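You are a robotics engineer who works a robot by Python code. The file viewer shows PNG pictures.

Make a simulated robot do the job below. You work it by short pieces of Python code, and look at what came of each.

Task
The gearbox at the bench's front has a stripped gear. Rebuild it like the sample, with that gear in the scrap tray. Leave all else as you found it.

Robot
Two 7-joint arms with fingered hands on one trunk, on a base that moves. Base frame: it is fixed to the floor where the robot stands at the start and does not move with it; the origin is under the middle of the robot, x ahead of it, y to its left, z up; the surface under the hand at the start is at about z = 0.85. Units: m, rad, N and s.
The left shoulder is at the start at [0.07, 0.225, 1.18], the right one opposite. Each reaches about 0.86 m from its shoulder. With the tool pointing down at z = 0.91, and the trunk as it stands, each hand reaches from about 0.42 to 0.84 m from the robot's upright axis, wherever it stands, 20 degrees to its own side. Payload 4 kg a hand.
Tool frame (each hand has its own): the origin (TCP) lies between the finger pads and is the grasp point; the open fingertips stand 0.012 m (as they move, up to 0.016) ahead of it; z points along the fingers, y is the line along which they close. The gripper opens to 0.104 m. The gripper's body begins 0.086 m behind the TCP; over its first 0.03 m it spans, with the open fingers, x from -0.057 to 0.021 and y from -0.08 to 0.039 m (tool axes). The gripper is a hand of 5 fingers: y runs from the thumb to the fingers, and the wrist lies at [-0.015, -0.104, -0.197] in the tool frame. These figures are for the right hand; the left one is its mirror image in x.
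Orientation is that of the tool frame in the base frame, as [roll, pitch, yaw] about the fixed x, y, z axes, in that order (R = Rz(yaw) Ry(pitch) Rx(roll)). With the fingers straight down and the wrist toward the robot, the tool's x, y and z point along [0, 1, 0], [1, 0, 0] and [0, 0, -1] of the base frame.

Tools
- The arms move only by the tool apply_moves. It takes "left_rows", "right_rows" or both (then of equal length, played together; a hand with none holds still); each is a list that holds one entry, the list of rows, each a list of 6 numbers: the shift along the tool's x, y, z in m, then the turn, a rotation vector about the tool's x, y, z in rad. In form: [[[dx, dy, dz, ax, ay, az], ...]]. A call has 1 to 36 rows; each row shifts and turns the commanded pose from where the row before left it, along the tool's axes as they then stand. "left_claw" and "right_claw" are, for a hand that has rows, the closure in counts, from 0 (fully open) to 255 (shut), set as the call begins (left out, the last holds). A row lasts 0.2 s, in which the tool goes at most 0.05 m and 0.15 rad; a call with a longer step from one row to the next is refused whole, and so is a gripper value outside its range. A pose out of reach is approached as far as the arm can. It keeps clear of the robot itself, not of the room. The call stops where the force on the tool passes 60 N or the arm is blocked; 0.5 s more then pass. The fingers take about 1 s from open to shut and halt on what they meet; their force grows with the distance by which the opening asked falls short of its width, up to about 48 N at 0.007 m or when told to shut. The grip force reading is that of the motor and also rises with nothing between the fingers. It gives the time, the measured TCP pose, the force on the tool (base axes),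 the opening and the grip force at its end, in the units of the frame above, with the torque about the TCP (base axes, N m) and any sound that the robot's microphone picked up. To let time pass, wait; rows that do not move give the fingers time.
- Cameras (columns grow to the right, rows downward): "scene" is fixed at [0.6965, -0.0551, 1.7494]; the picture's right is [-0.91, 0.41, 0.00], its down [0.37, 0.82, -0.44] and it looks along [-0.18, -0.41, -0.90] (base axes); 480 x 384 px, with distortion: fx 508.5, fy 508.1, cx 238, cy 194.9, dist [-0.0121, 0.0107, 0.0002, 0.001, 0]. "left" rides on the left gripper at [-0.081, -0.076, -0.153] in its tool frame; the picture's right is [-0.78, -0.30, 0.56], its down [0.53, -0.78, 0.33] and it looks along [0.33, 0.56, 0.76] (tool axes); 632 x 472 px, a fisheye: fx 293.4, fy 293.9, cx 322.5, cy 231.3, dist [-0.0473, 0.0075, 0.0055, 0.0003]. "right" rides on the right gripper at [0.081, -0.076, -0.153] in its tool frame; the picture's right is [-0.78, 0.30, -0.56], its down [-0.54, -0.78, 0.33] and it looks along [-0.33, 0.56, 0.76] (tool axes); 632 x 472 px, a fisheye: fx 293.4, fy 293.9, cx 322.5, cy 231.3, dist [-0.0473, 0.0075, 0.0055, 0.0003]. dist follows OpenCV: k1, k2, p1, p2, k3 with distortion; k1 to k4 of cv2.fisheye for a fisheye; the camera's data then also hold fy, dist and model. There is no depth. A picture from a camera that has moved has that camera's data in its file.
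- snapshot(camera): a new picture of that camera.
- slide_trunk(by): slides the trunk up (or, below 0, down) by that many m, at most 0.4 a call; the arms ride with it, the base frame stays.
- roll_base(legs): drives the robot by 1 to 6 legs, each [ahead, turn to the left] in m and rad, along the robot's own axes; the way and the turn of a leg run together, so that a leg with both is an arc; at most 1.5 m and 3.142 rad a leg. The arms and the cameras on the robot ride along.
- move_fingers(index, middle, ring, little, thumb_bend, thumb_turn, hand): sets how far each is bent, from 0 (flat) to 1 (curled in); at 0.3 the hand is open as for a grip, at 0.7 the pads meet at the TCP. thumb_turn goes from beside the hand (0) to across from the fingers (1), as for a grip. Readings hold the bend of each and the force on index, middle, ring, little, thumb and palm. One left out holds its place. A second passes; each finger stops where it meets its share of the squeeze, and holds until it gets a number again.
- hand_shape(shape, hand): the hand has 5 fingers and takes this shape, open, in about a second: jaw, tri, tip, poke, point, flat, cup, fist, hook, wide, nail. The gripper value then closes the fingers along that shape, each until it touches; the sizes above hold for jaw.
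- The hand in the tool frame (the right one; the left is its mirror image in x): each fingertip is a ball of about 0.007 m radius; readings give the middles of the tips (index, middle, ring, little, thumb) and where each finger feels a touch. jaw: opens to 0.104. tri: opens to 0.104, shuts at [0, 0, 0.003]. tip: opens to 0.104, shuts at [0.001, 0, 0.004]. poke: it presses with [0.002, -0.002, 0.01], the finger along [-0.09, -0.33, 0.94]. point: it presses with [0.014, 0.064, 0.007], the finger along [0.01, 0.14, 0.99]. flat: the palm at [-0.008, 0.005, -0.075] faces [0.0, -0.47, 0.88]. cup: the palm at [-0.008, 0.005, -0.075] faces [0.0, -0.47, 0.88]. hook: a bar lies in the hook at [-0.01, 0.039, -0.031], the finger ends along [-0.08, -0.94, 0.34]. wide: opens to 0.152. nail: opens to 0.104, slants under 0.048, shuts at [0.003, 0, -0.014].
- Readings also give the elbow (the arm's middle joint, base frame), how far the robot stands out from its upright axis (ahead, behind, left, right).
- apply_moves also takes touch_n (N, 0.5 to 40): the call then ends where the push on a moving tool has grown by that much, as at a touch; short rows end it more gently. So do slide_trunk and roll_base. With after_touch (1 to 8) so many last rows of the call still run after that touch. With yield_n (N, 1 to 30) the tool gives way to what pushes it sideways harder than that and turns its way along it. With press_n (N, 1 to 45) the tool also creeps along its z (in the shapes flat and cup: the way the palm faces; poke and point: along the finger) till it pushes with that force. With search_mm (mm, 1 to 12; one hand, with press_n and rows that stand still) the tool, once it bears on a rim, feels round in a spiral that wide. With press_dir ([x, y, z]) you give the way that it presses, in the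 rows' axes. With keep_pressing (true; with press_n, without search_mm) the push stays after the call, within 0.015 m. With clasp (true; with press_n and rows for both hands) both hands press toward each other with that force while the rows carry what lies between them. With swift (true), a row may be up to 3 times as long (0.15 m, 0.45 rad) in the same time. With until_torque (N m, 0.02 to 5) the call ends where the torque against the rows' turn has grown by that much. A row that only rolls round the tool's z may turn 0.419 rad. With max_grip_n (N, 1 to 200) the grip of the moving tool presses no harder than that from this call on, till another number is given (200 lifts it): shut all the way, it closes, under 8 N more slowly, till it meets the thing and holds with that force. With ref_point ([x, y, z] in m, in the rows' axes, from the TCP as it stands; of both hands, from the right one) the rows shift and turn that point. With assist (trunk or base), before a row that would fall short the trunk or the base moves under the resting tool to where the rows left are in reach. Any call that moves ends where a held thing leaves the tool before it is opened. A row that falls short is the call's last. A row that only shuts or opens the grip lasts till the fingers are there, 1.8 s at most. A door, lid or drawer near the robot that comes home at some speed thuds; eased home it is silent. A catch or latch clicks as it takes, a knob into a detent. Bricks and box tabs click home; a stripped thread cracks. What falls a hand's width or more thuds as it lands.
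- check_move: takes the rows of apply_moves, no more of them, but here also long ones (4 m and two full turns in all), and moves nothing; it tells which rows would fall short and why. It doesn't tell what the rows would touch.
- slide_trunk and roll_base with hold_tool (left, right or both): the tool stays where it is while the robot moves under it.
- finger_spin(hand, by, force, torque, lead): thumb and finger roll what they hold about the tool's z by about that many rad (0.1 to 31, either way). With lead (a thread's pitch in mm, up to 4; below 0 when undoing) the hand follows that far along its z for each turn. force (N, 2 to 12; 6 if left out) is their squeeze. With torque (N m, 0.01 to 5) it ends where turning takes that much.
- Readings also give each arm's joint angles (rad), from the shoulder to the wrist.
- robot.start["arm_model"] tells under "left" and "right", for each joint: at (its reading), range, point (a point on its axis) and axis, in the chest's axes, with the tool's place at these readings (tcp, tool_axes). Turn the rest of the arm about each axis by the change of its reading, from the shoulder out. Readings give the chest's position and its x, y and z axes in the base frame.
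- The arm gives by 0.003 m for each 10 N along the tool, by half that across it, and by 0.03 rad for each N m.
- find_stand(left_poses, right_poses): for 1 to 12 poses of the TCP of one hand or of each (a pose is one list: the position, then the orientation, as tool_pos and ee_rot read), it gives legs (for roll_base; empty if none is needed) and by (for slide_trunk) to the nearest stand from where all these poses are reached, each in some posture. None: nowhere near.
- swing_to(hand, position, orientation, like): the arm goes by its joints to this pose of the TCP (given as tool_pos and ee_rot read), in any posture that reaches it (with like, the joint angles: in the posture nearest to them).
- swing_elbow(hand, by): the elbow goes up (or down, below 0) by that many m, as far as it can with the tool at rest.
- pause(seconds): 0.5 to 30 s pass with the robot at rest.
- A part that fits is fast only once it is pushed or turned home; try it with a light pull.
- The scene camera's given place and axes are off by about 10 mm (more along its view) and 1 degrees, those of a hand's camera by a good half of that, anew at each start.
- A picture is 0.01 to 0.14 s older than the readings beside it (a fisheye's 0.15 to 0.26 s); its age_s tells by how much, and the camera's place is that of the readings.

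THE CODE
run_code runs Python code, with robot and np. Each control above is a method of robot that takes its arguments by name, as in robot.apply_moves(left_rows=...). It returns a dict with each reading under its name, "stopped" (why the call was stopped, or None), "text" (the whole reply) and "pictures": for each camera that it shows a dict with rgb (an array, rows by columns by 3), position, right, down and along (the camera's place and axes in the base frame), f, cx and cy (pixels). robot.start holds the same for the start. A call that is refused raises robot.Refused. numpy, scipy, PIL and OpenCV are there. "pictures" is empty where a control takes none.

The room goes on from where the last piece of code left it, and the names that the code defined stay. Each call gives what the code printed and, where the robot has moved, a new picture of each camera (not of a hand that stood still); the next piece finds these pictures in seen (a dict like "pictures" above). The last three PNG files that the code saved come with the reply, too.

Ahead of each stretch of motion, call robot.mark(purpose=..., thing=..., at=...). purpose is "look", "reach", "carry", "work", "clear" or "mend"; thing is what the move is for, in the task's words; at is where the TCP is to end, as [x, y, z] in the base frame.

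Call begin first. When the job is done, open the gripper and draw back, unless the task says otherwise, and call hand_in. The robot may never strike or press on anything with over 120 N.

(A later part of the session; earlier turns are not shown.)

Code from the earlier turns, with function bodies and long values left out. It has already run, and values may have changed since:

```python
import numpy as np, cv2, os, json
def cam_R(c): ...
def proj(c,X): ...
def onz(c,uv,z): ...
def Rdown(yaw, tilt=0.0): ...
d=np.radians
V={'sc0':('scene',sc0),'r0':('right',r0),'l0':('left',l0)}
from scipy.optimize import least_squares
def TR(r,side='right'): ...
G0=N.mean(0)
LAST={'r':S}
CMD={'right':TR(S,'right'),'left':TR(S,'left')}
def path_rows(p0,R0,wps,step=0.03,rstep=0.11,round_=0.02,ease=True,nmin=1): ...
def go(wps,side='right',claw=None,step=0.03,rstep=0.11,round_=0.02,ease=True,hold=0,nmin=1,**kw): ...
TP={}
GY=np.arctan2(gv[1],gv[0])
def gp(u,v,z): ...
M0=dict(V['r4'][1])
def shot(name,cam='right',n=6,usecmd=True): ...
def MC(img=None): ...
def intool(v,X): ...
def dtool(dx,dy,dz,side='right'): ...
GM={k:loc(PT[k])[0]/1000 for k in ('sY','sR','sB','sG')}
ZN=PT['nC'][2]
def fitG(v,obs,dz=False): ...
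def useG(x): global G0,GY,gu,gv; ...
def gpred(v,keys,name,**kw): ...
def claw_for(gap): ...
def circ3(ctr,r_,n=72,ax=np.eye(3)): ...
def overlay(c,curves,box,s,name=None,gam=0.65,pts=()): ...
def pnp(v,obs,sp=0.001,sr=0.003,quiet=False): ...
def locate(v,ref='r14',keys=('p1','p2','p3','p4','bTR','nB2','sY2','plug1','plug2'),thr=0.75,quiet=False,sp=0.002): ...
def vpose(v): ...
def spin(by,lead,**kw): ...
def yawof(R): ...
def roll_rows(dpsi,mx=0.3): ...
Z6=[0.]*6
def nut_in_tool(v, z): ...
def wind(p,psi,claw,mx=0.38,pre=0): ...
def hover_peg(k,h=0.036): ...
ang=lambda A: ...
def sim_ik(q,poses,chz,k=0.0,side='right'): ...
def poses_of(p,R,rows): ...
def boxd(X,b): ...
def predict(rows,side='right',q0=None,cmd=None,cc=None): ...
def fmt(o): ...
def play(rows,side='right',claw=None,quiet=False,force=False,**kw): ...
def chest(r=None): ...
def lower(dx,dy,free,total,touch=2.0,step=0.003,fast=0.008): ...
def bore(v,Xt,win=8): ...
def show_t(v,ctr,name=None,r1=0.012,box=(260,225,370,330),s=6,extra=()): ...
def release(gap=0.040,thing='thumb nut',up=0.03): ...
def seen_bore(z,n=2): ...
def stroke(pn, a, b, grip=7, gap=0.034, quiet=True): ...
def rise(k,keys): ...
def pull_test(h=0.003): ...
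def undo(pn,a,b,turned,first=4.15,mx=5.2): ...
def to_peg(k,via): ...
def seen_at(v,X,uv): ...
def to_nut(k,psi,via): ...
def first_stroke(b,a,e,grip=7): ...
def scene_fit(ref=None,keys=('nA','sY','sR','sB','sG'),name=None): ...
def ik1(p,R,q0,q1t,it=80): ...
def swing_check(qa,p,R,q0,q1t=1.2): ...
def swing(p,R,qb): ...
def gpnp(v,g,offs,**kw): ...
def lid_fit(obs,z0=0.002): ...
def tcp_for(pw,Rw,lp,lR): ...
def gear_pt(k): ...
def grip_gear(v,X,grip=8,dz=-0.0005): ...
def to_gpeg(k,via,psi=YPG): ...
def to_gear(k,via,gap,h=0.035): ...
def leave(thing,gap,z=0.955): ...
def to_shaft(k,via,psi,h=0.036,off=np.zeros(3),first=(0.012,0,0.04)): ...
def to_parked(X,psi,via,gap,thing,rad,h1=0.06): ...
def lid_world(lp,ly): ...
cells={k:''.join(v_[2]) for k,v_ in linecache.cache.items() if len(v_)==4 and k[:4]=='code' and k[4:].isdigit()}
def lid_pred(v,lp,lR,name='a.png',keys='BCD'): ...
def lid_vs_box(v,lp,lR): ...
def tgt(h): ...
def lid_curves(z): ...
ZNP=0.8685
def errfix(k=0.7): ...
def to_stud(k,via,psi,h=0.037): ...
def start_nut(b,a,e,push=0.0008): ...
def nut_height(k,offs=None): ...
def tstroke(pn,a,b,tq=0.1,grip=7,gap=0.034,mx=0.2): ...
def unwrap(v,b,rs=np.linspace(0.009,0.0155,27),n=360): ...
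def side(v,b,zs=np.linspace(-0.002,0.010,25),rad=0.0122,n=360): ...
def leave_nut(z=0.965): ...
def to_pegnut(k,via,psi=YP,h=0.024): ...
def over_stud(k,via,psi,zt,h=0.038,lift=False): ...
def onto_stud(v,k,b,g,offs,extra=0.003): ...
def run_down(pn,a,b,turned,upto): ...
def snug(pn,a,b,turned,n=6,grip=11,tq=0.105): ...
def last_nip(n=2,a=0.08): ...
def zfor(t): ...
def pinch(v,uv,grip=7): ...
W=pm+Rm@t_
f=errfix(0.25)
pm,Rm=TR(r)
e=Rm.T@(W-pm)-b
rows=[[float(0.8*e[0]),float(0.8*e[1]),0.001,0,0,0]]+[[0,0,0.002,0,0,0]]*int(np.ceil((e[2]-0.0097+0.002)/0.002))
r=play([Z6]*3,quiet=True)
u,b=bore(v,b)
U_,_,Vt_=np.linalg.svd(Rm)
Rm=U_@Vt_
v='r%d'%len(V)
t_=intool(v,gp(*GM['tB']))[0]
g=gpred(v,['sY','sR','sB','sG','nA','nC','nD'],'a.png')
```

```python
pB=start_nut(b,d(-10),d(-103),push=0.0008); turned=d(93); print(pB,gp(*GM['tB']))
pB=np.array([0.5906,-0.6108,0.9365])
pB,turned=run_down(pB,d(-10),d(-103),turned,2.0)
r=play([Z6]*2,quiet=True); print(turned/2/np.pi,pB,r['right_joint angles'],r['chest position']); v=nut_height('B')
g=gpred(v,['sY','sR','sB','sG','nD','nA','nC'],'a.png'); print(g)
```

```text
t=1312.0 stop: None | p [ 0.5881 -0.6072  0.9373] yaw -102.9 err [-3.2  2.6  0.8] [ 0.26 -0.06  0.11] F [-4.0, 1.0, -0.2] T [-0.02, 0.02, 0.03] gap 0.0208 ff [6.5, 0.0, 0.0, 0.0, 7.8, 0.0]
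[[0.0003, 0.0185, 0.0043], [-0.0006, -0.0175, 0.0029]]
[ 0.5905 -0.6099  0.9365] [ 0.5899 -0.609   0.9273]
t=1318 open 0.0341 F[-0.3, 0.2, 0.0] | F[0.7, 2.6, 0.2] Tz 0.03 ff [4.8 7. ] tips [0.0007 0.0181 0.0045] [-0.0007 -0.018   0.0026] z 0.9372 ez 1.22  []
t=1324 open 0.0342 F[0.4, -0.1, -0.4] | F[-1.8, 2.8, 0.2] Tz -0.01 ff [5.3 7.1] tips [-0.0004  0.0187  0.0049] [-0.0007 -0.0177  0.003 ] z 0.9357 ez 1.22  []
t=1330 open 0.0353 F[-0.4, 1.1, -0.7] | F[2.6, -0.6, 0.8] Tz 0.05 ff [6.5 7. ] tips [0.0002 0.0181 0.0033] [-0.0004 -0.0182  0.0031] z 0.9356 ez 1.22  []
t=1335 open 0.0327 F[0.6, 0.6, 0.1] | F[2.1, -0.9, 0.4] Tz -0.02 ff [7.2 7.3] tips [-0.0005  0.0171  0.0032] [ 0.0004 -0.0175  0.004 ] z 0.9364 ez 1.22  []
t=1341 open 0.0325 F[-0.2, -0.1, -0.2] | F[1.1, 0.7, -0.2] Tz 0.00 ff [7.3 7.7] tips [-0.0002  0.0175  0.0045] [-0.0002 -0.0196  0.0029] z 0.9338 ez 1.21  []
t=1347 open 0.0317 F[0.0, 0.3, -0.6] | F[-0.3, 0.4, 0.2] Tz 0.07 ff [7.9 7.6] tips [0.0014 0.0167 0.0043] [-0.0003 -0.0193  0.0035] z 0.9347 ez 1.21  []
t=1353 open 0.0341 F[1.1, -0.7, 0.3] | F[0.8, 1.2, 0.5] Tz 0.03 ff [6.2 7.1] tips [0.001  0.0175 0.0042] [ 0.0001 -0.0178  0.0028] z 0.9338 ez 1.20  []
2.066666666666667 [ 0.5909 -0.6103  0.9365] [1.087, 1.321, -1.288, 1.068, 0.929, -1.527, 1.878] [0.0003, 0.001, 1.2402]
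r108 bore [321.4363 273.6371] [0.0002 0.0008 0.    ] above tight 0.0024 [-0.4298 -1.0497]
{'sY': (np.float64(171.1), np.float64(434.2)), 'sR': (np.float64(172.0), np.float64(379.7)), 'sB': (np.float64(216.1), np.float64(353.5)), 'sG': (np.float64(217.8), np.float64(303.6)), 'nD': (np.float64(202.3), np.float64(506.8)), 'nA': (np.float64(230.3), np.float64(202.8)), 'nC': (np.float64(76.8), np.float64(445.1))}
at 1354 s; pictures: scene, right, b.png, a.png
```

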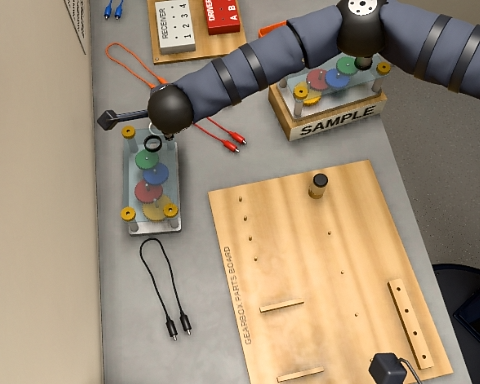

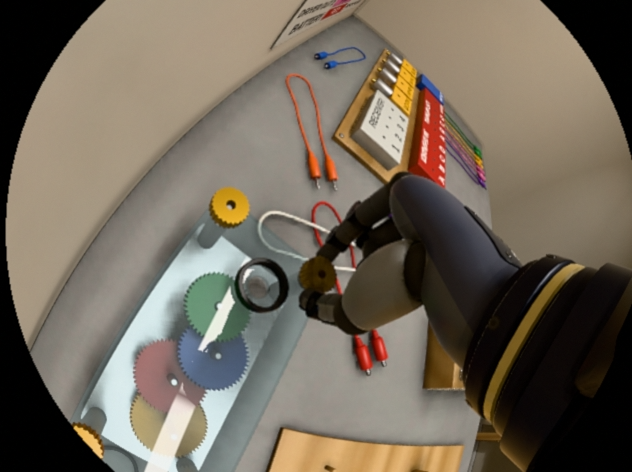

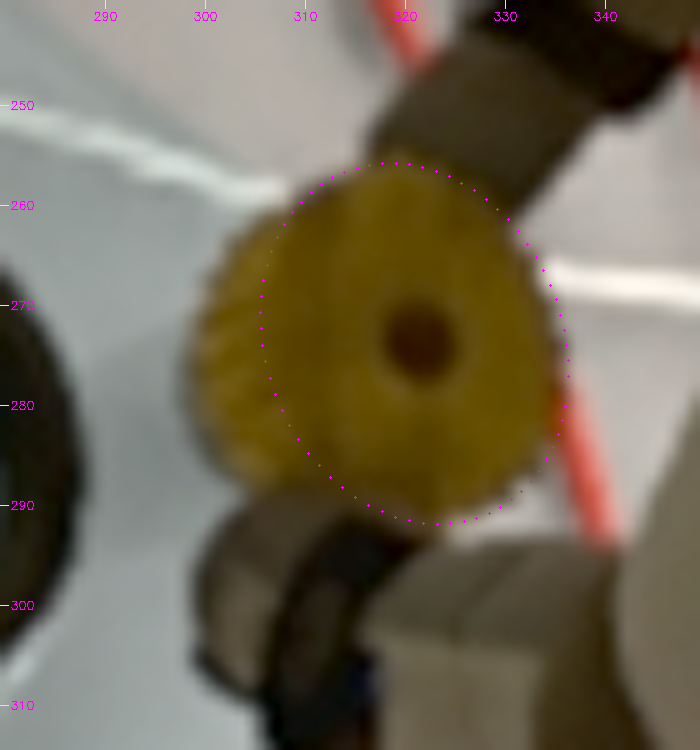

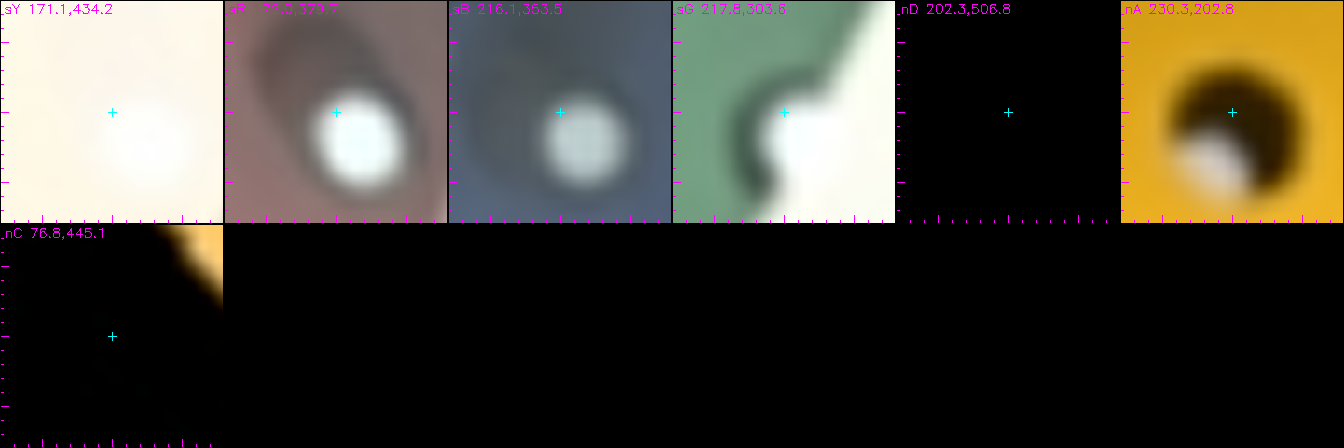

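```python
pB,turned=run_down(pB,d(-10),d(-103),turned,4.1); print(turned/2/np.pi,pB,LAST['r']['right_joint angles'])
turned=snug(pB,d(-10),d(-92),turned)
if last_nip()<0.085: print('NOT YET TIGHT')
v=nut_height('B'); g=gpred(v,['sY','sR','sB','sG','nD','nA','nC'],'a.png'); print(g,LAST['r']['right_joint angles'])
```

```text
t=1360 open 0.0337 F[-0.2, 0.3, -0.4] | F[-0.7, -0.5, 0.0] Tz 0.05 ff [7.2 6.5] tips [0.0003 0.0179 0.0042] [-0.0005 -0.0181  0.0032] z 0.9346 ez 1.19  []
t=1366 open 0.0331 F[-0.4, 0.5, 0.0] | F[0.3, -0.3, 0.3] Tz -0.01 ff [6.9 7.5] tips [0.0002 0.0156 0.0038] [-0.0004 -0.0196  0.003 ] z 0.9353 ez 1.19  []
t=1372 open 0.0352 F[-0.3, 0.1, -0.9] | F[1.2, 0.9, -0.1] Tz 0.04 ff [5.9 6.2] tips [-0.0007  0.0176  0.0034] [-0.0001 -0.0187  0.0039] z 0.9341 ez 1.18  []
t=1378 open 0.0341 F[0.9, -0.1, 0.3] | F[3.4, -0.5, 0.5] Tz 0.04 ff [7.2 7.2] tips [-0.0001  0.0171  0.0038] [-0.0001 -0.0178  0.0035] z 0.9341 ez 1.18  []
t=1384 open 0.0320 F[0.2, -0.4, 0.9] | F[-1.8, 0.7, -0.3] Tz 0.08 ff [4.3 6. ] tips [0.0005 0.014  0.0029] [-0.0011 -0.0156  0.0026] z 0.9343 ez 1.18  []
t=1390 open 0.0345 F[0.2, 0.5, 0.5] | F[-0.5, 2.4, -0.9] Tz 0.01 ff [3.4 4.9] tips [0.0005 0.0183 0.0039] [-0.0009 -0.019   0.003 ] z 0.9335 ez 1.18  []
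t=1396 open 0.0335 F[-0.2, 0.1, -0.3] | F[1.2, 0.0, 0.0] Tz 0.00 ff [3.5 4.2] tips [0.001  0.0148 0.0042] [-0.0007 -0.0154  0.0025] z 0.9339 ez 1.18  []
t=1402 open 0.0359 F[0.6, 0.8, 0.6] | F[-0.3, 2.3, 0.3] Tz 0.04 ff [4.5 6.2] tips [-0.001   0.0178  0.0044] [-0.0004 -0.0179  0.0028] z 0.9344 ez 1.17  []
4.133333333333332 [ 0.5913 -0.6099  0.9365] [0.806, 1.279, -0.866, 1.068, 0.782, -1.595, 1.824]
t=1409 yaw -92 F[-2.0, 0.7, -0.5] T [0.02, -0.03, 0.07] ff [ 8.7 10. ] tips [-0.0001  0.0153  0.0024] [-0.0016 -0.0175  0.0019] z 0.9343  []
t=1417 yaw -70 F[-6.2, -1.8, 0.5] T [0.0, 0.04, 0.06] ff [6.2 9.7] tips [0.0016 0.0122 0.0024] [-0.0009 -0.014   0.0025] z 0.9339 stopped in row 12 (right hand): the torque grew by the amount asked; the commanded pose is now the measured one []
turns 4.53 [0.0, -0.01, 0.09] [-6.23, -1.24, -0.04] [0.5848, -0.611, 0.9339] [[0.0016, 0.0107, 0.0036], None, None, None, [0.0007, -0.0118, 0.002]]
Tz [0.09, 0.08, 0.02] [-7.7, -0.4, 1.1] [5.7, 0.0, 0.0, 0.0, 10.3, 0.1] [0.583, -0.6097, 0.9333] [[0.0022, 0.0113, 0.0035], None, None, None, [0.0011, -0.0104, 0.0018]]
NOT YET TIGHT
r109 bore [326.2125 279.4845] [-0.0048 -0.0012  0.    ] above tight 0.0090 [ -5.5967 -13.0943]
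{'sY': (np.float64(101.0), np.float64(347.1)), 'sR': (np.float64(130.5), np.float64(298.3)), 'sB': (np.float64(183.1), np.float64(297.7)), 'sG': (np.float64(206.9), np.float64(256.1)), 'nD': (np.float64(85.3), np.float64(427.4)), 'nA': (np.float64(255.4), np.float64(174.7)), 'nC': (np.float64(13.1), np.float64(294.5))} [0.6, 1.449, -0.819, 1.272, 0.866, -1.312, 1.597]
at 1419 s; pictures: scene, right, b.png, a.png
```

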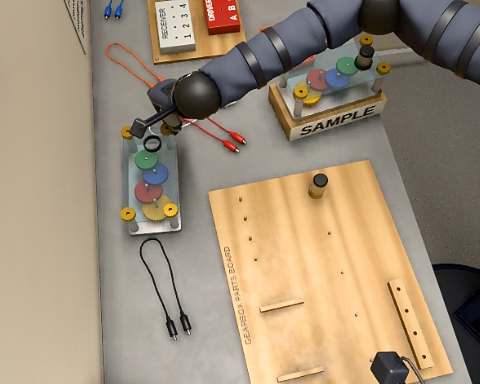

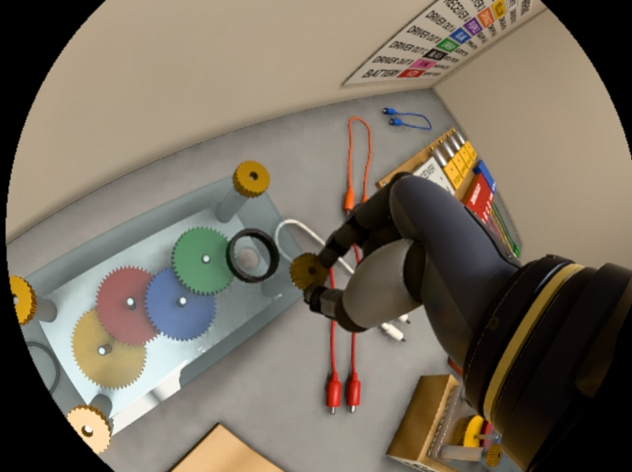

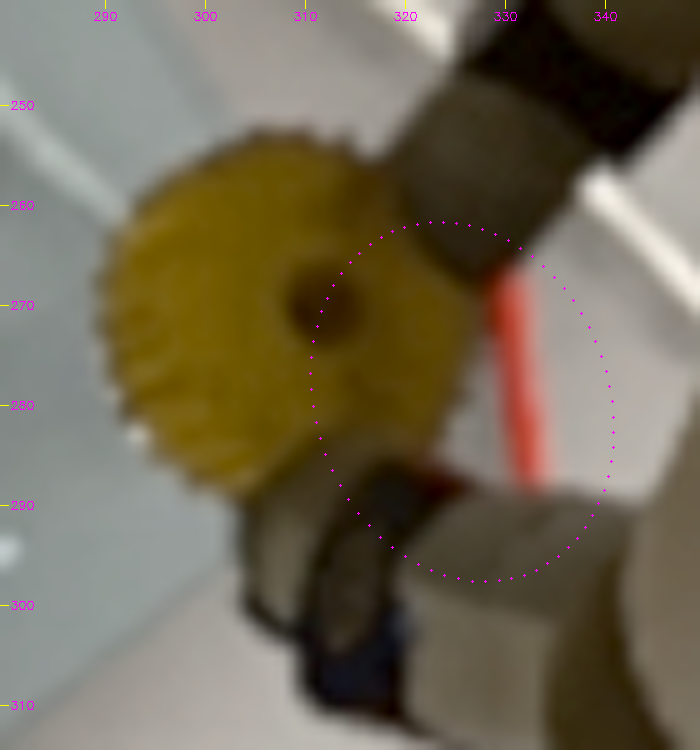

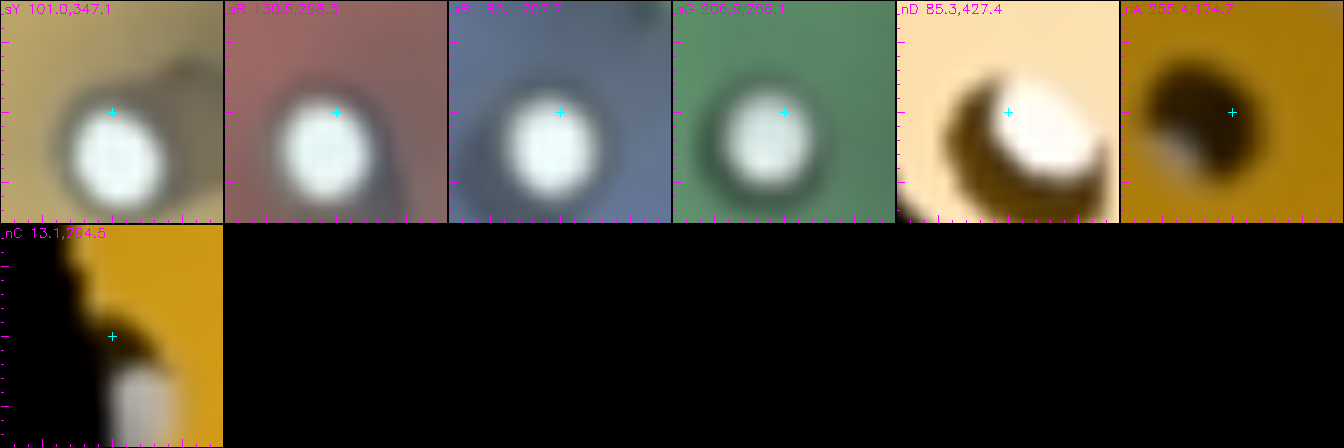

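```python
p_,R_=TR(LAST['r']); bb=onz(MC(),(312.0,269.8),p_[2]-ZN); print(bb,p_+R_@bb,gp(*GM['nB']),CMD['right'][0])
obs={k:np.array(g[k])+o for k,o in {'sY':(0.4,3.4),'sR':(-0.7,2.6),'sB':(-0.6,2.4),'sG':(-1.1,1.8),'nA':(-1.9,0.7)}.items()}; obs['nB']=np.array([312.0,269.8])
xh=fitG(v,obs)
vs='sc%d'%len(V); shot(vs,'scene',4)
gs=gpred(vs,['nC','nD','sG','sB','sR','sY'],'a.png'); print(gs)
```

```text
[ 0.0076 -0.0001  0.0007] [ 0.5904 -0.6082  0.9326] [ 0.5899 -0.609   0.9326] [ 0.5848 -0.6109  0.9339]
r109 [ 0.6546 -0.5372] -18.740460067169717 [] res [-0.2  0.1  0.   0.3  0.  -0.3 -0.  -0.3 -0.  -0.1  0.3  0.2]
{'nC': (np.float64(127.5), np.float64(212.5)), 'nD': (np.float64(169.9), np.float64(209.2)), 'sG': (np.float64(146.4), np.float64(157.6)), 'sB': (np.float64(154.4), np.float64(169.7)), 'sR': (np.float64(146.3), np.float64(184.2)), 'sY': (np.float64(154.5), np.float64(199.1))}
at 1419 s; pictures: a.png
```

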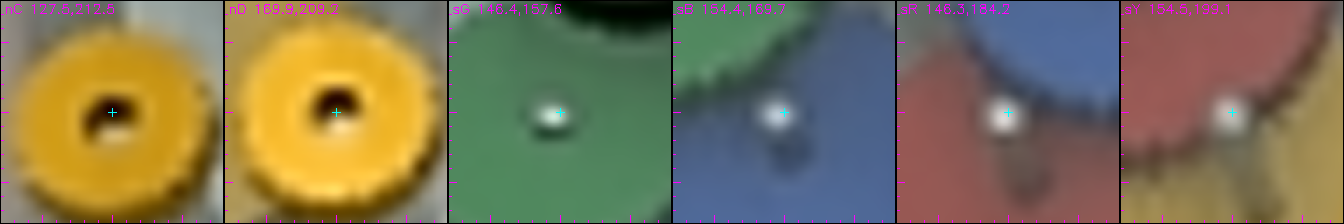

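```python
xs=fitG(vs,{k:np.array(gs[k])+o for k,o in {'nC':(-0.1,0.5),'nD':(0,0),'sG':(-0.6,0.2),'sB':(-0.5,0.2),'sR':(-0.3,0.4),'sY':(-0.1,0.3)}.items()})
useG((xs+xh)/2); print(G0,np.degrees(GY),gp(*GM['nB']))
pB=gp(*GM['nB'])+[0.0008,-0.0005,0]
r,dt=tstroke(np.r_[pB[:2],0.9345],d(-30),d(-80),tq=0.11,grip=11,mx=0.1)
T=[r['right_ft_torque'][2]]
for i in range(2):
    r=play([Z6],quiet=True); T.append(r['right_ft_torque'][2])
print(np.degrees(dt),T,r['right_wrist_force'],r['right_tool_pos'],r.get('right_touch'))
v=nut_height('B'); g=gpred(v,['sY','sR','sB','sG','nD','nA','nC'],'a.png'); print(g,LAST['r']['right_joint angles'])
```

```text
sc110 [ 0.6561 -0.5385] -18.956033660355008 [] res [ 0.1 -0.   0.   0.1  0.   0.1  0.   0.  -0.  -0.1 -0.  -0. ]
[ 0.6553 -0.5379  0.9326] -18.848246863762366 [ 0.5909 -0.6089  0.9326]
t=1425 yaw -55 F[2.2, 2.1, 0.3] T [0.0, -0.01, 0.08] ff [10.2  9.7] tips [0.001  0.0145 0.0047] [ 0.0013 -0.0192  0.0034] z 0.9361 stopped in row 10 (right hand): the torque grew by the amount asked; the commanded pose is now the measured one []
25.335883612525713 [0.08, 0.08, 0.06] [1.3, 2.0, -0.8] [0.5954, -0.6062, 0.9361] [[0.0005, 0.0108, 0.0043], None, None, None, [-0.0012, -0.0143, 0.0033]]
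r111 bore [325.1611 279.8223] [-0.0041 -0.0019  0.    ] above tight 0.0011 [0.1447 0.388 ]
{'sY': (np.float64(105.6), np.float64(262.1)), 'sR': (np.float64(151.4), np.float64(236.3)), 'sB': (np.float64(197.3), np.float64(257.2)), 'sG': (np.float64(233.2), np.float64(233.5)), 'nD': (np.float64(53.6), np.float64(311.3)), 'nA': (np.float64(300.6), np.float64(182.4)), 'nC': (np.float64(57.6), np.float64(179.9))} [0.487, 1.569, -0.834, 1.333, 0.995, -0.946, 1.297]
at 1426 s; pictures: scene, right, b.png, a.png
```

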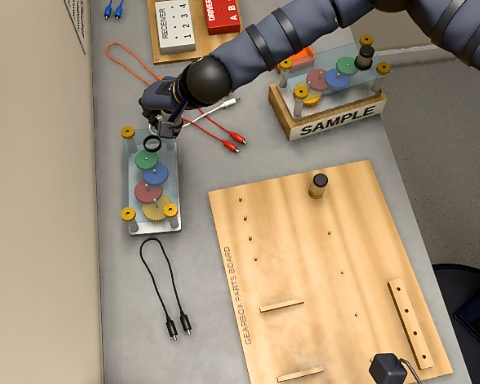

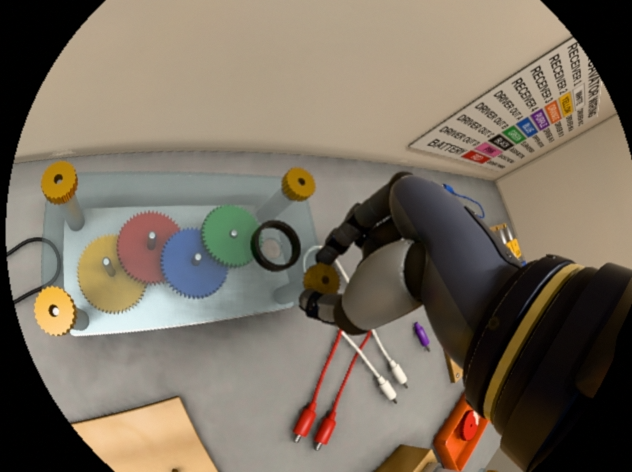

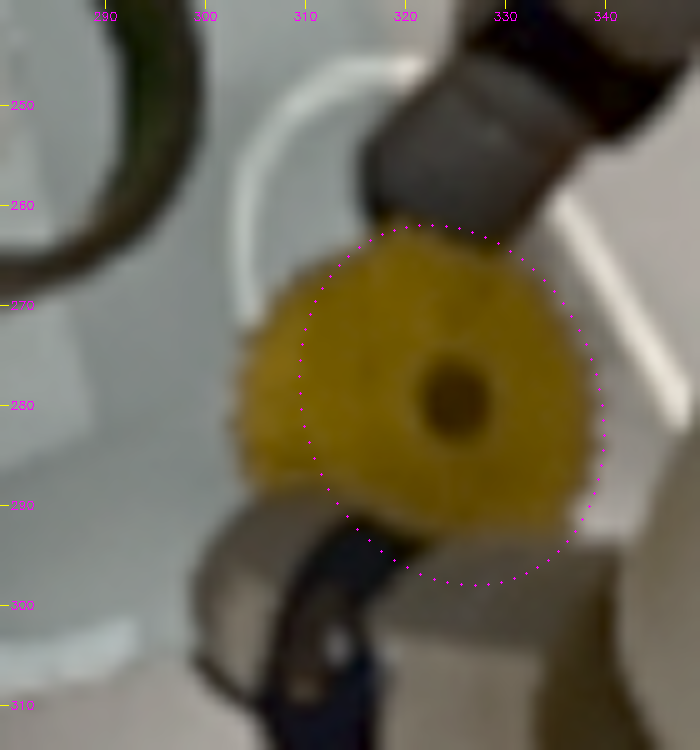

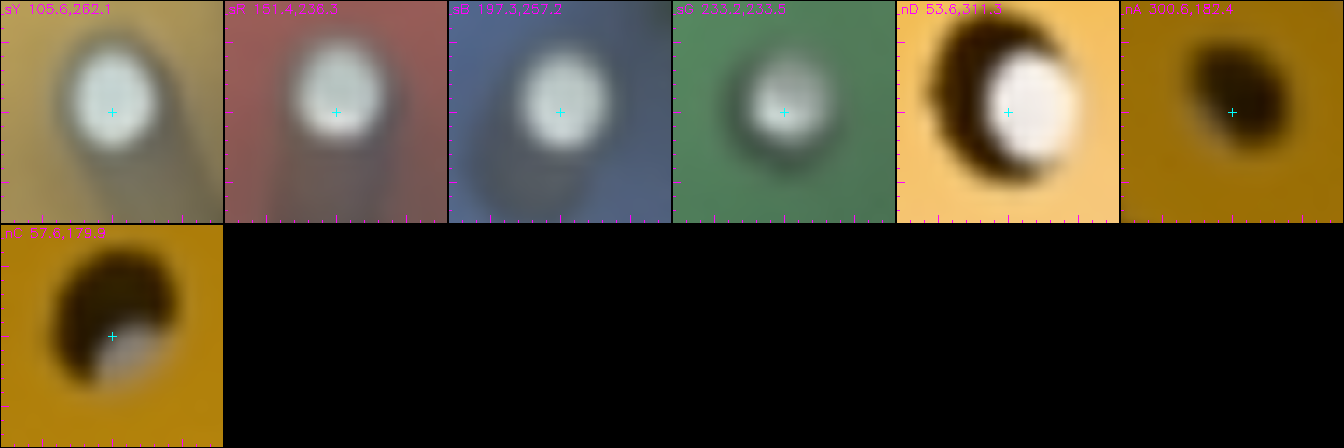

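```python
leave_nut(0.968)
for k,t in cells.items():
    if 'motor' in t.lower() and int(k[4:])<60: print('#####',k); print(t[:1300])
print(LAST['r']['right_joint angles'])
```

```text
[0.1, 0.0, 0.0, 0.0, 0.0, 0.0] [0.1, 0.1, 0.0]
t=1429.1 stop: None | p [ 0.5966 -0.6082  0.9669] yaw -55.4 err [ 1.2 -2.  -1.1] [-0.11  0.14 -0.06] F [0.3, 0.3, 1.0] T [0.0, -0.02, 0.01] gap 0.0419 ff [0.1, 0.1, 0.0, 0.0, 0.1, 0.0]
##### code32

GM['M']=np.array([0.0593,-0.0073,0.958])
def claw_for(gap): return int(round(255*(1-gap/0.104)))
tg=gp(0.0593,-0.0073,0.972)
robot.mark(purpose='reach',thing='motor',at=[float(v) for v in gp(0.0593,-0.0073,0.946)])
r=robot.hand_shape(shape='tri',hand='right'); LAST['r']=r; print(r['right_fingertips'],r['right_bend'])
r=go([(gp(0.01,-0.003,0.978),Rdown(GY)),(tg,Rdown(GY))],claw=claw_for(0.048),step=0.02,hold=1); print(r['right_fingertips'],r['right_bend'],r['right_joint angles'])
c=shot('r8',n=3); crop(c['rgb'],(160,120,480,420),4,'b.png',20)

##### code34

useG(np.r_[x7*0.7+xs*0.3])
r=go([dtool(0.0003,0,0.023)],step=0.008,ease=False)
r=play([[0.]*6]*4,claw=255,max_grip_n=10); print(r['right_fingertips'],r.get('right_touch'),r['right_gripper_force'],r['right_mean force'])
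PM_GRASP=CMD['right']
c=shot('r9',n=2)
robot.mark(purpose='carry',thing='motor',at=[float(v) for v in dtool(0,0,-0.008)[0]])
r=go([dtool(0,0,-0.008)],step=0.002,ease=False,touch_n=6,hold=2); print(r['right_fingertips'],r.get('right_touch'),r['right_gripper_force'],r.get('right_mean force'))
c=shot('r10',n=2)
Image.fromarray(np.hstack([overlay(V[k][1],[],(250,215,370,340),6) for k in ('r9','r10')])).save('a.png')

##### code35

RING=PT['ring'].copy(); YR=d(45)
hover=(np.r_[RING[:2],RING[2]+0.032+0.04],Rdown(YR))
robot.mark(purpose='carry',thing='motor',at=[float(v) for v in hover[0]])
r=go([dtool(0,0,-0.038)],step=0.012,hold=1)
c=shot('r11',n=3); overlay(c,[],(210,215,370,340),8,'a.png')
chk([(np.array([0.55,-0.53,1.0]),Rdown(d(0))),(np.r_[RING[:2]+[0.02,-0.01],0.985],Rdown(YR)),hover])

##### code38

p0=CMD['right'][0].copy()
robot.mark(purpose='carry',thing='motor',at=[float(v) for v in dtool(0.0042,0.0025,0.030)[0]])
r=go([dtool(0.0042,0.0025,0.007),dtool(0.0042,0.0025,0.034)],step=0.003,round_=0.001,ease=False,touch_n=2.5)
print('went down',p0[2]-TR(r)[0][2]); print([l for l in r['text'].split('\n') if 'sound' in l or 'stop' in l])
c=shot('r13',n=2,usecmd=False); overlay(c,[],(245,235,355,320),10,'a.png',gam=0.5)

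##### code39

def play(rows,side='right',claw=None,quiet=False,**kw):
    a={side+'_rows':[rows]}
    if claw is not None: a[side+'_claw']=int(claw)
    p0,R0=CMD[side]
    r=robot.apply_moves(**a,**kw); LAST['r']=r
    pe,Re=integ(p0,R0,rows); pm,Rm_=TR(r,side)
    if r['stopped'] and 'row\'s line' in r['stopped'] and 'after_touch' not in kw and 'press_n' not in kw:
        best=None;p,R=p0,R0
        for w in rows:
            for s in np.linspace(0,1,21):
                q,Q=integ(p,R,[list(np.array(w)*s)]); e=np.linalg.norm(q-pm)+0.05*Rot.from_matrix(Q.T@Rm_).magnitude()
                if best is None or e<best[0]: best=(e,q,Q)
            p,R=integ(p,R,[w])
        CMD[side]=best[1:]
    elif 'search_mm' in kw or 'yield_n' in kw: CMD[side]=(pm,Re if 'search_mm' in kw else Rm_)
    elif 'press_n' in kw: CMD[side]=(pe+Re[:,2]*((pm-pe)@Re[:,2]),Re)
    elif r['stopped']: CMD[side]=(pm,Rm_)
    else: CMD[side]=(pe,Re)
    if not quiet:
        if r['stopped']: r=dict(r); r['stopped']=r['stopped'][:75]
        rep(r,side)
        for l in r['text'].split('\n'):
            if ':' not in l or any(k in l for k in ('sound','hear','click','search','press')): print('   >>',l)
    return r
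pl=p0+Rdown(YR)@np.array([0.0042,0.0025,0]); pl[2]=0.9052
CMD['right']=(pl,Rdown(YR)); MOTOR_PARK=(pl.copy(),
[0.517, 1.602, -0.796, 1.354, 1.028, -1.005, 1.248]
at 1429 s; pictures: scene, right
```

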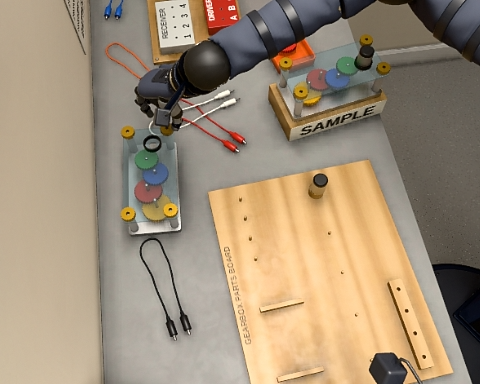

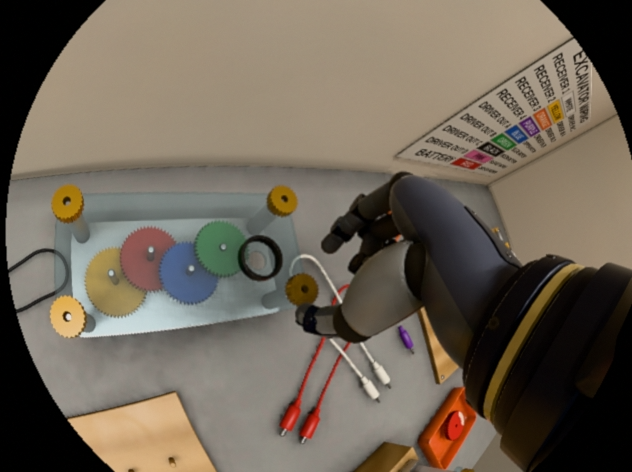

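```python
XM=np.array([0.3672,-0.3940,0.915]); YM=d(45)
wps=[(np.array([0.53,-0.51,0.985]),Rdown(d(-12))),(np.array([0.40,-0.40,0.972]),Rdown(d(38))),(XM+[0,0,0.04],Rdown(YM)),(XM+[0,0,0.018],Rdown(YM))]
o=predict(path_rows(*CMD['right'],wps+[(XM-[0,0,0.01],Rdown(YM))])); print(fmt(o),o['elbow'])
assert o['clr']>0.02 and o['mg']>0.08 and o['dq']<0.25
robot.mark(purpose='reach',thing='motor',at=[0.3672,-0.394,0.906])
r=robot.hand_shape(shape='tri',hand='right'); LAST['r']=r
r=go(wps,claw=claw_for(0.046),step=0.028,rstep=0.13,round_=0.015,hold=3); print(r['right_joint angles'],r['right_elbow'],r['right_fingertips'])
v='r%d'%len(V); shot(v,n=4,usecmd=False); t_=intool(v,XM)[0]; print(v,t_,proj(MC(),t_))
overlay(MC(V[v][1]['rgb']),[circ3(t_,0.0125),circ3(t_+[0,0,0.0395],0.0125),circ3(t_+[0,0,0.0395],0.015)],(245,235,355,320),10,'a.png')
```

```text
clr 0.040 wall 0.114 err 0.0000 ez 1.25 mg 0.38(j2) dq 0.13 q [ 1.2   2.11 -1.89  2.08  2.17 -0.47 -1.14] [ 0.0602 -0.5201  1.2904]
t=1435.0 stop: None | p [ 0.3686 -0.3944  0.9306] yaw 44.8 err [ 1.4 -0.4 -2.4] [-0.02 -0.23 -0.18] F [0.5, 0.4, -1.0] T [0.04, -0.03, 0.03] gap 0.0457 ff [0.1, 0.1, 0.0, 0.0, 0.1, 0.0]
[1.192, 2.168, -1.799, 2.112, 2.164, -0.534, -1.094] [0.047, -0.5172, 1.2962] [[0.0089, 0.0291, 0.0044], [-0.0082, 0.0302, 0.0044], [-0.0246, -0.0072, -0.0548], [-0.0359, -0.0088, -0.0616], [0.0, -0.0316, 0.0026]]
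r112 [ 0.0024 -0.0001  0.0156] [306.5106 278.0627]
at 1435 s; pictures: scene, right, a.png
```

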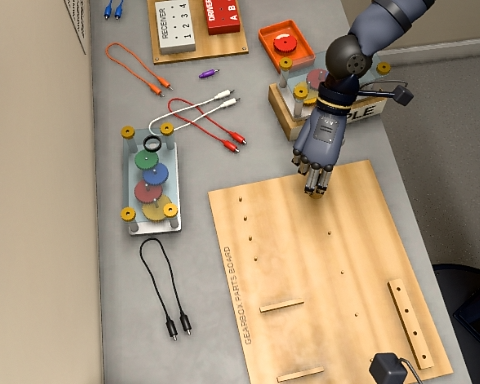

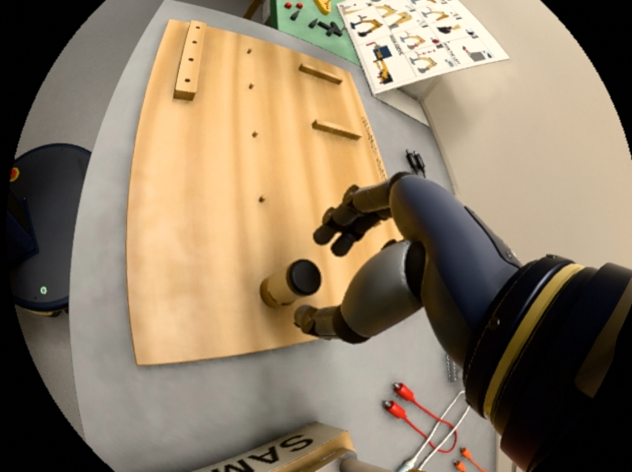

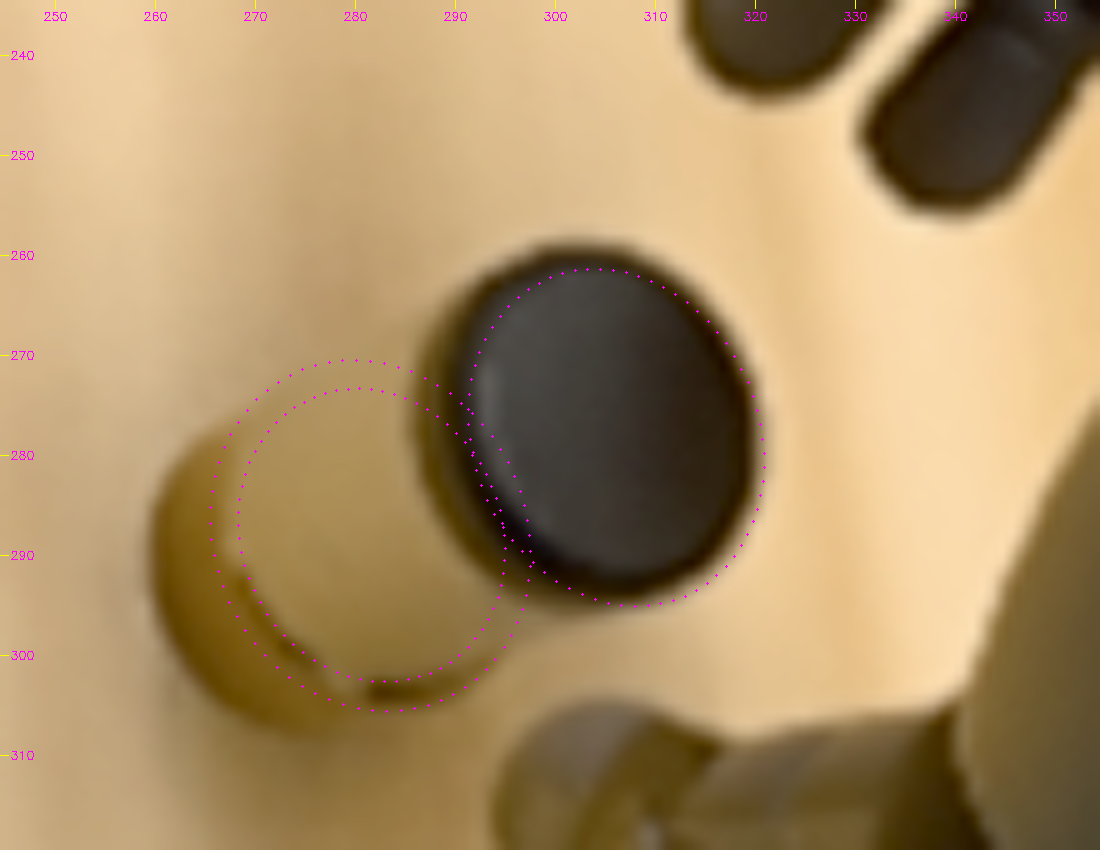

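```python
f=errfix(0.4); print(f)
r=go([dtool(0.0032+f[0],0.0006+f[1],0.007),dtool(0.0032+f[0],0.0006+f[1],0.0255)],step=0.006,round_=0.001,ease=False,touch_n=4)
assert not r['stopped']
r=play([Z6]*4,claw=255,max_grip_n=10); print([r['right_fingertips'][i] for i in (0,1,4)],r.get('right_touch'))
assert 0.012<r['right_finger_gap']<0.03
Xm=gp(*GM['M']); robot.mark(purpose='carry',thing='motor',at=[float(Xm[0]),float(Xm[1]),0.949])
p,R=CMD['right']; hz=0.995
wps=[(p+[0.004,0.004,0.06],R),(np.array([0.47,-0.44,1.0]),Rdown(d(22))),(np.r_[Xm[:2]+[-0.03,0.02],1.015],Rdown(GY+d(4))),(np.r_[Xm[:2],1.012],Rdown(GY)),(np.r_[Xm[:2],hz],Rdown(GY))]
rows=path_rows(p,R,[(p+[0,0,0.024],R)],0.006,0.1,0,False)+path_rows(p+[0,0,0.024],R,wps,0.026,0.12,0.015)+[Z6]*3
print(len(rows),fmt(predict(rows)))
r=play(rows); print(r['right_joint angles'],[r['right_fingertips'][i] for i in (0,1,4)],r.get('right_touch'))
v='r%d'%len(V); shot(v,n=4,usecmd=False)
g=gpred(v,['sY','sR','sB','sG','nA','nB','nC','nD'],'a.png'); print(v,g)
t_=intool(v,np.r_[Xm[:2],0.9206])[0]; print(t_)
overlay(MC(V[v][1]['rgb']),[circ3(np.array([0,0,-0.009]),0.0125),circ3(np.array([0,0,0.0307]),0.0125),circ3(np.array([0,0,0.046]),0.006,16),circ3(t_,0.0075,20),circ3(t_-[0,0,0.01],0.0155)],(235,235,365,335),9,'b.png')
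```

```text
[-0.0004  0.0001 -0.    ]
t=1436.4 stop: None | p [ 0.3657 -0.3922  0.905 ] yaw 44.8 err [-0.  -0.6 -2.5] [ 0.06 -0.31 -0.18] F [-0.2, 0.2, -0.1] T [0.0, -0.02, -0.01] gap 0.0457 ff [0.1, 0.0, 0.0, 0.0, 0.0, 0.0]
t=1438.7 stop: None | p [ 0.3655 -0.3924  0.9049] yaw 44.8 err [-0.2 -0.8 -2.6] [ 0.06 -0.31 -0.18] F [0.5, -0.4, 0.1] T [0.03, 0.01, 0.0] gap 0.0203 ff [4.8, 4.5, 0.0, 0.0, 10.1, 0.0]
[[0.0097, 0.0175, 0.0046], [-0.0086, 0.0164, 0.0043], [-0.0004, -0.0179, 0.003]] [[0.0057, 0.0136, 0.0036], [-0.0069, 0.0135, 0.0041], None, None, [0.0011, -0.0127, 0.0031]]
26 clr 0.045 wall 0.078 err 0.0000 ez 1.24 mg 0.36(j4) dq 0.06 q [ 0.66  1.6  -0.85  1.21  1.48 -0.77  0.3 ]
t=1443.9 stop: None | p [ 0.6306 -0.5915  0.9934] yaw -19.0 err [ 1.4  0.1 -1.6] [ 0.35 -0.03 -0.1 ] F [-0.5, -0.5, -1.3] T [0.02, 0.02, -0.01] gap 0.0202 ff [5.2, 4.8, 0.0, 0.0, 10.0, 0.1]
[0.632, 1.595, -0.824, 1.208, 1.487, -0.771, 0.29] [[0.0097, 0.0175, 0.0046], [-0.0092, 0.0166, 0.0042], [-0.0004, -0.0179, 0.003]] [[0.0068, 0.0133, 0.0043], [-0.0076, 0.0133, 0.0036], None, None, [0.0008, -0.0113, 0.0024]]
r113 {'sY': (np.float64(162.7), np.float64(229.1)), 'sR': (np.float64(201.5), np.float64(235.5)), 'sB': (np.float64(222.2), np.float64(268.1)), 'sG': (np.float64(255.8), np.float64(270.1)), 'nA': (np.float64(323.1), np.float64(263.9)), 'nB': (np.float64(297.8), np.float64(337.6)), 'nC': (np.float64(164.7), np.float64(159.6)), 'nD': (np.float64(112.9), np.float64(227.6))}
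[-0.0006 -0.001   0.0723]
at 1444 s; pictures: scene, right, a.png, b.png
```

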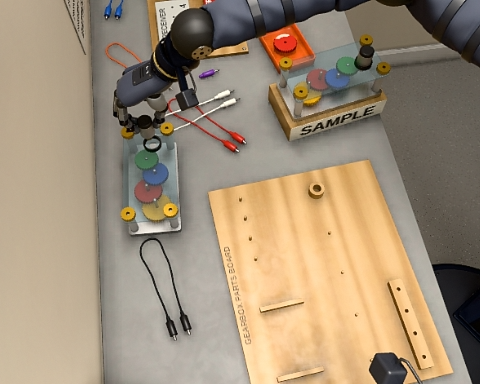

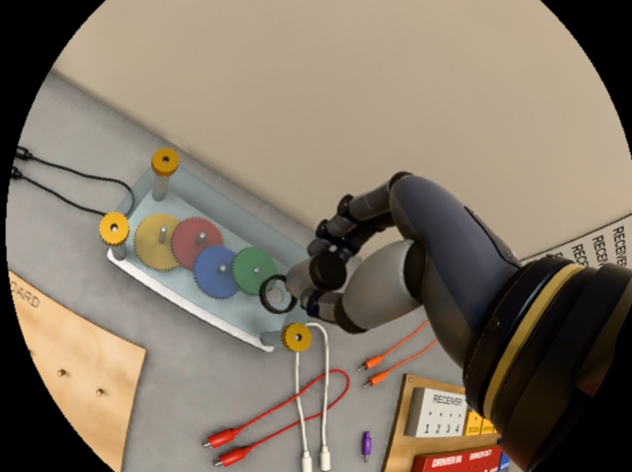

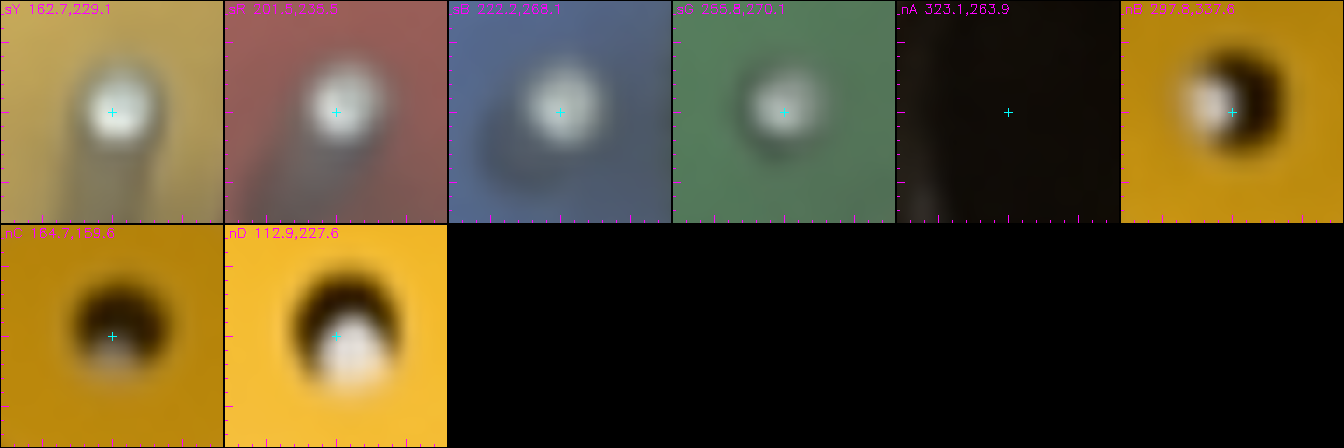

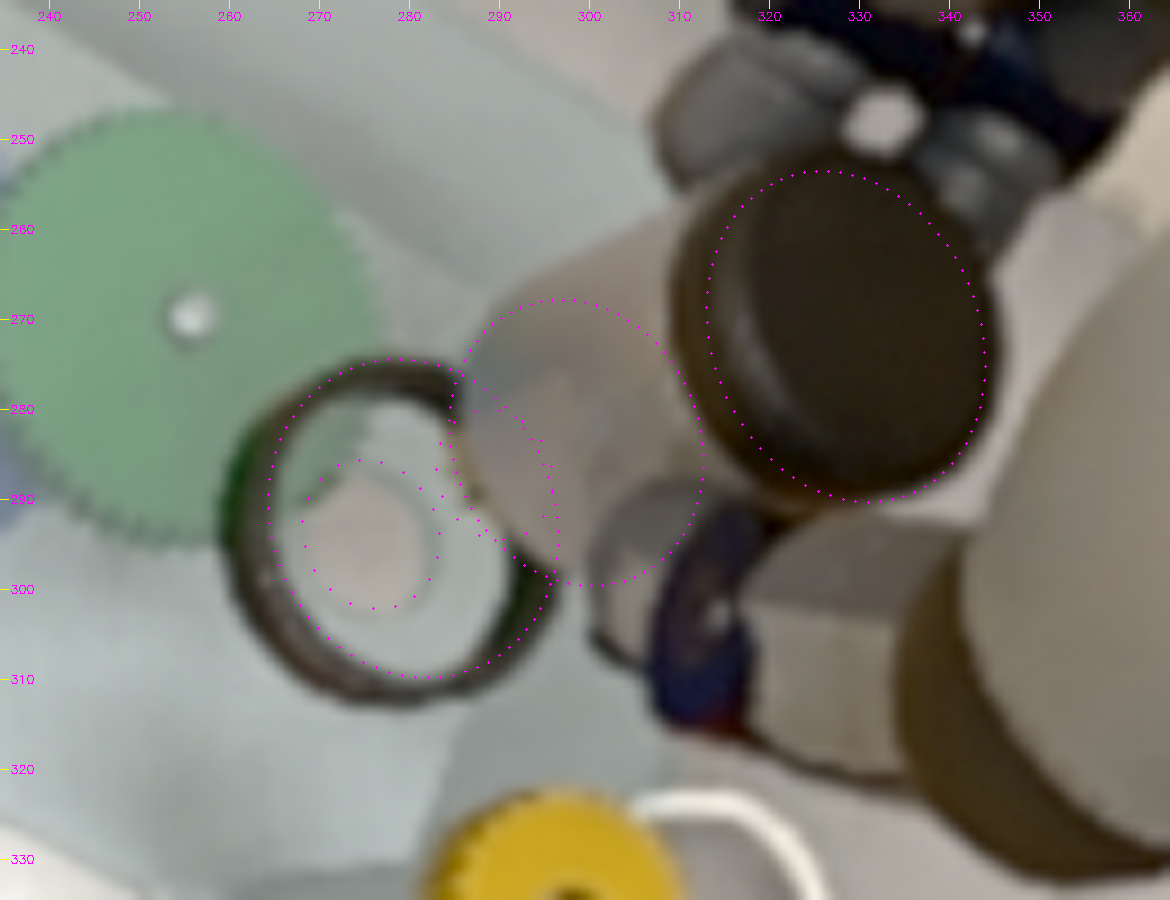

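```python
gpnp(v,g,{'sY':(0.6,-0.3),'sR':(0.9,-0.8),'sB':(0.3,-0.5),'sG':(0.3,-0.5),'nB':(0.1,-0.8),'nC':(0.6,-0.3),'nD':(0.8,-0.3)})
t_=intool(v,np.r_[Xm[:2],0.9206])[0]; print(t_)
def px(P): return np.array(P,float)/9+[235-0.5+0.5/9,235-0.5+0.5/9]
m=MC()
def dcirc(U,c,r_):
    Q=np.array([onz(m,u,c[2]) for u in U]); return np.hypot(*(Q[:,:2]-c[:2]).T)-r_
# outer bottom rim (left), outer top rim (right/top), inner top rim (left), inner bottom rim (right)
ob_=px([(220,520),(226,580),(250,635),(300,685),(360,708),(235,455)]); ot_=px([(400,352),(445,358),(558,590),(545,630),(505,680)])
it_=px([(290,500),(285,540),(300,600),(345,655),(310,435)]); ib_=px([(508,580),(497,625),(470,660),(420,405)])
def ff(x):
    c=np.array([x[0],x[1],t_[2]]); ct=c-[0,0,x[4]]
    return np.r_[dcirc(ob_,c,x[2]),dcirc(ot_,ct,x[2]),dcirc(it_,ct,x[3]),dcirc(ib_,c,x[3])]
s_=least_squares(ff,[t_[0],t_[1],0.0165,0.0135,0.008],x_scale=0.001); print(s_.x,np.round(s_.fun*1000,1)); cx=s_.x
cc=np.array([cx[0],cx[1],t_[2]]); mc=np.array([0.0003,0.0011,0])
overlay(MC(V[v][1]['rgb']),[circ3(cc,cx[2]),circ3(cc-[0,0,cx[4]],cx[2]),circ3(cc-[0,0,cx[4]],cx[3]),circ3(cc,0.0075,20),circ3(mc+[0,0,-0.009],0.013),circ3(mc+[0,0,0.0295],0.013),circ3(mc+[0,0,0.045],0.006,16)],(245,240,355,320),11,'b.png',gam=0.8)
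```

```text
r113 dv [-0.4  0.4  0.6  0.2  1.2 -0.2] res [ 0.  -0.2 -0.4  0.4  0.2 -0.   0.  -0.1  0.1  0.  -0.   0.1  0.  -0.1]
[-0.0008 -0.0002  0.0728]
[-0.0022 -0.001   0.0173  0.0145  0.0076] [ 0.1  0.3  0.4  0.3 -0.1  0.1  0.2  0.5 -0.9 -0.6 -0.1 -1.1 -0.4  0.2
  0.6 -0.6 -0.   0.4  0.4  0.5]
at 1444 s; pictures: b.png
```

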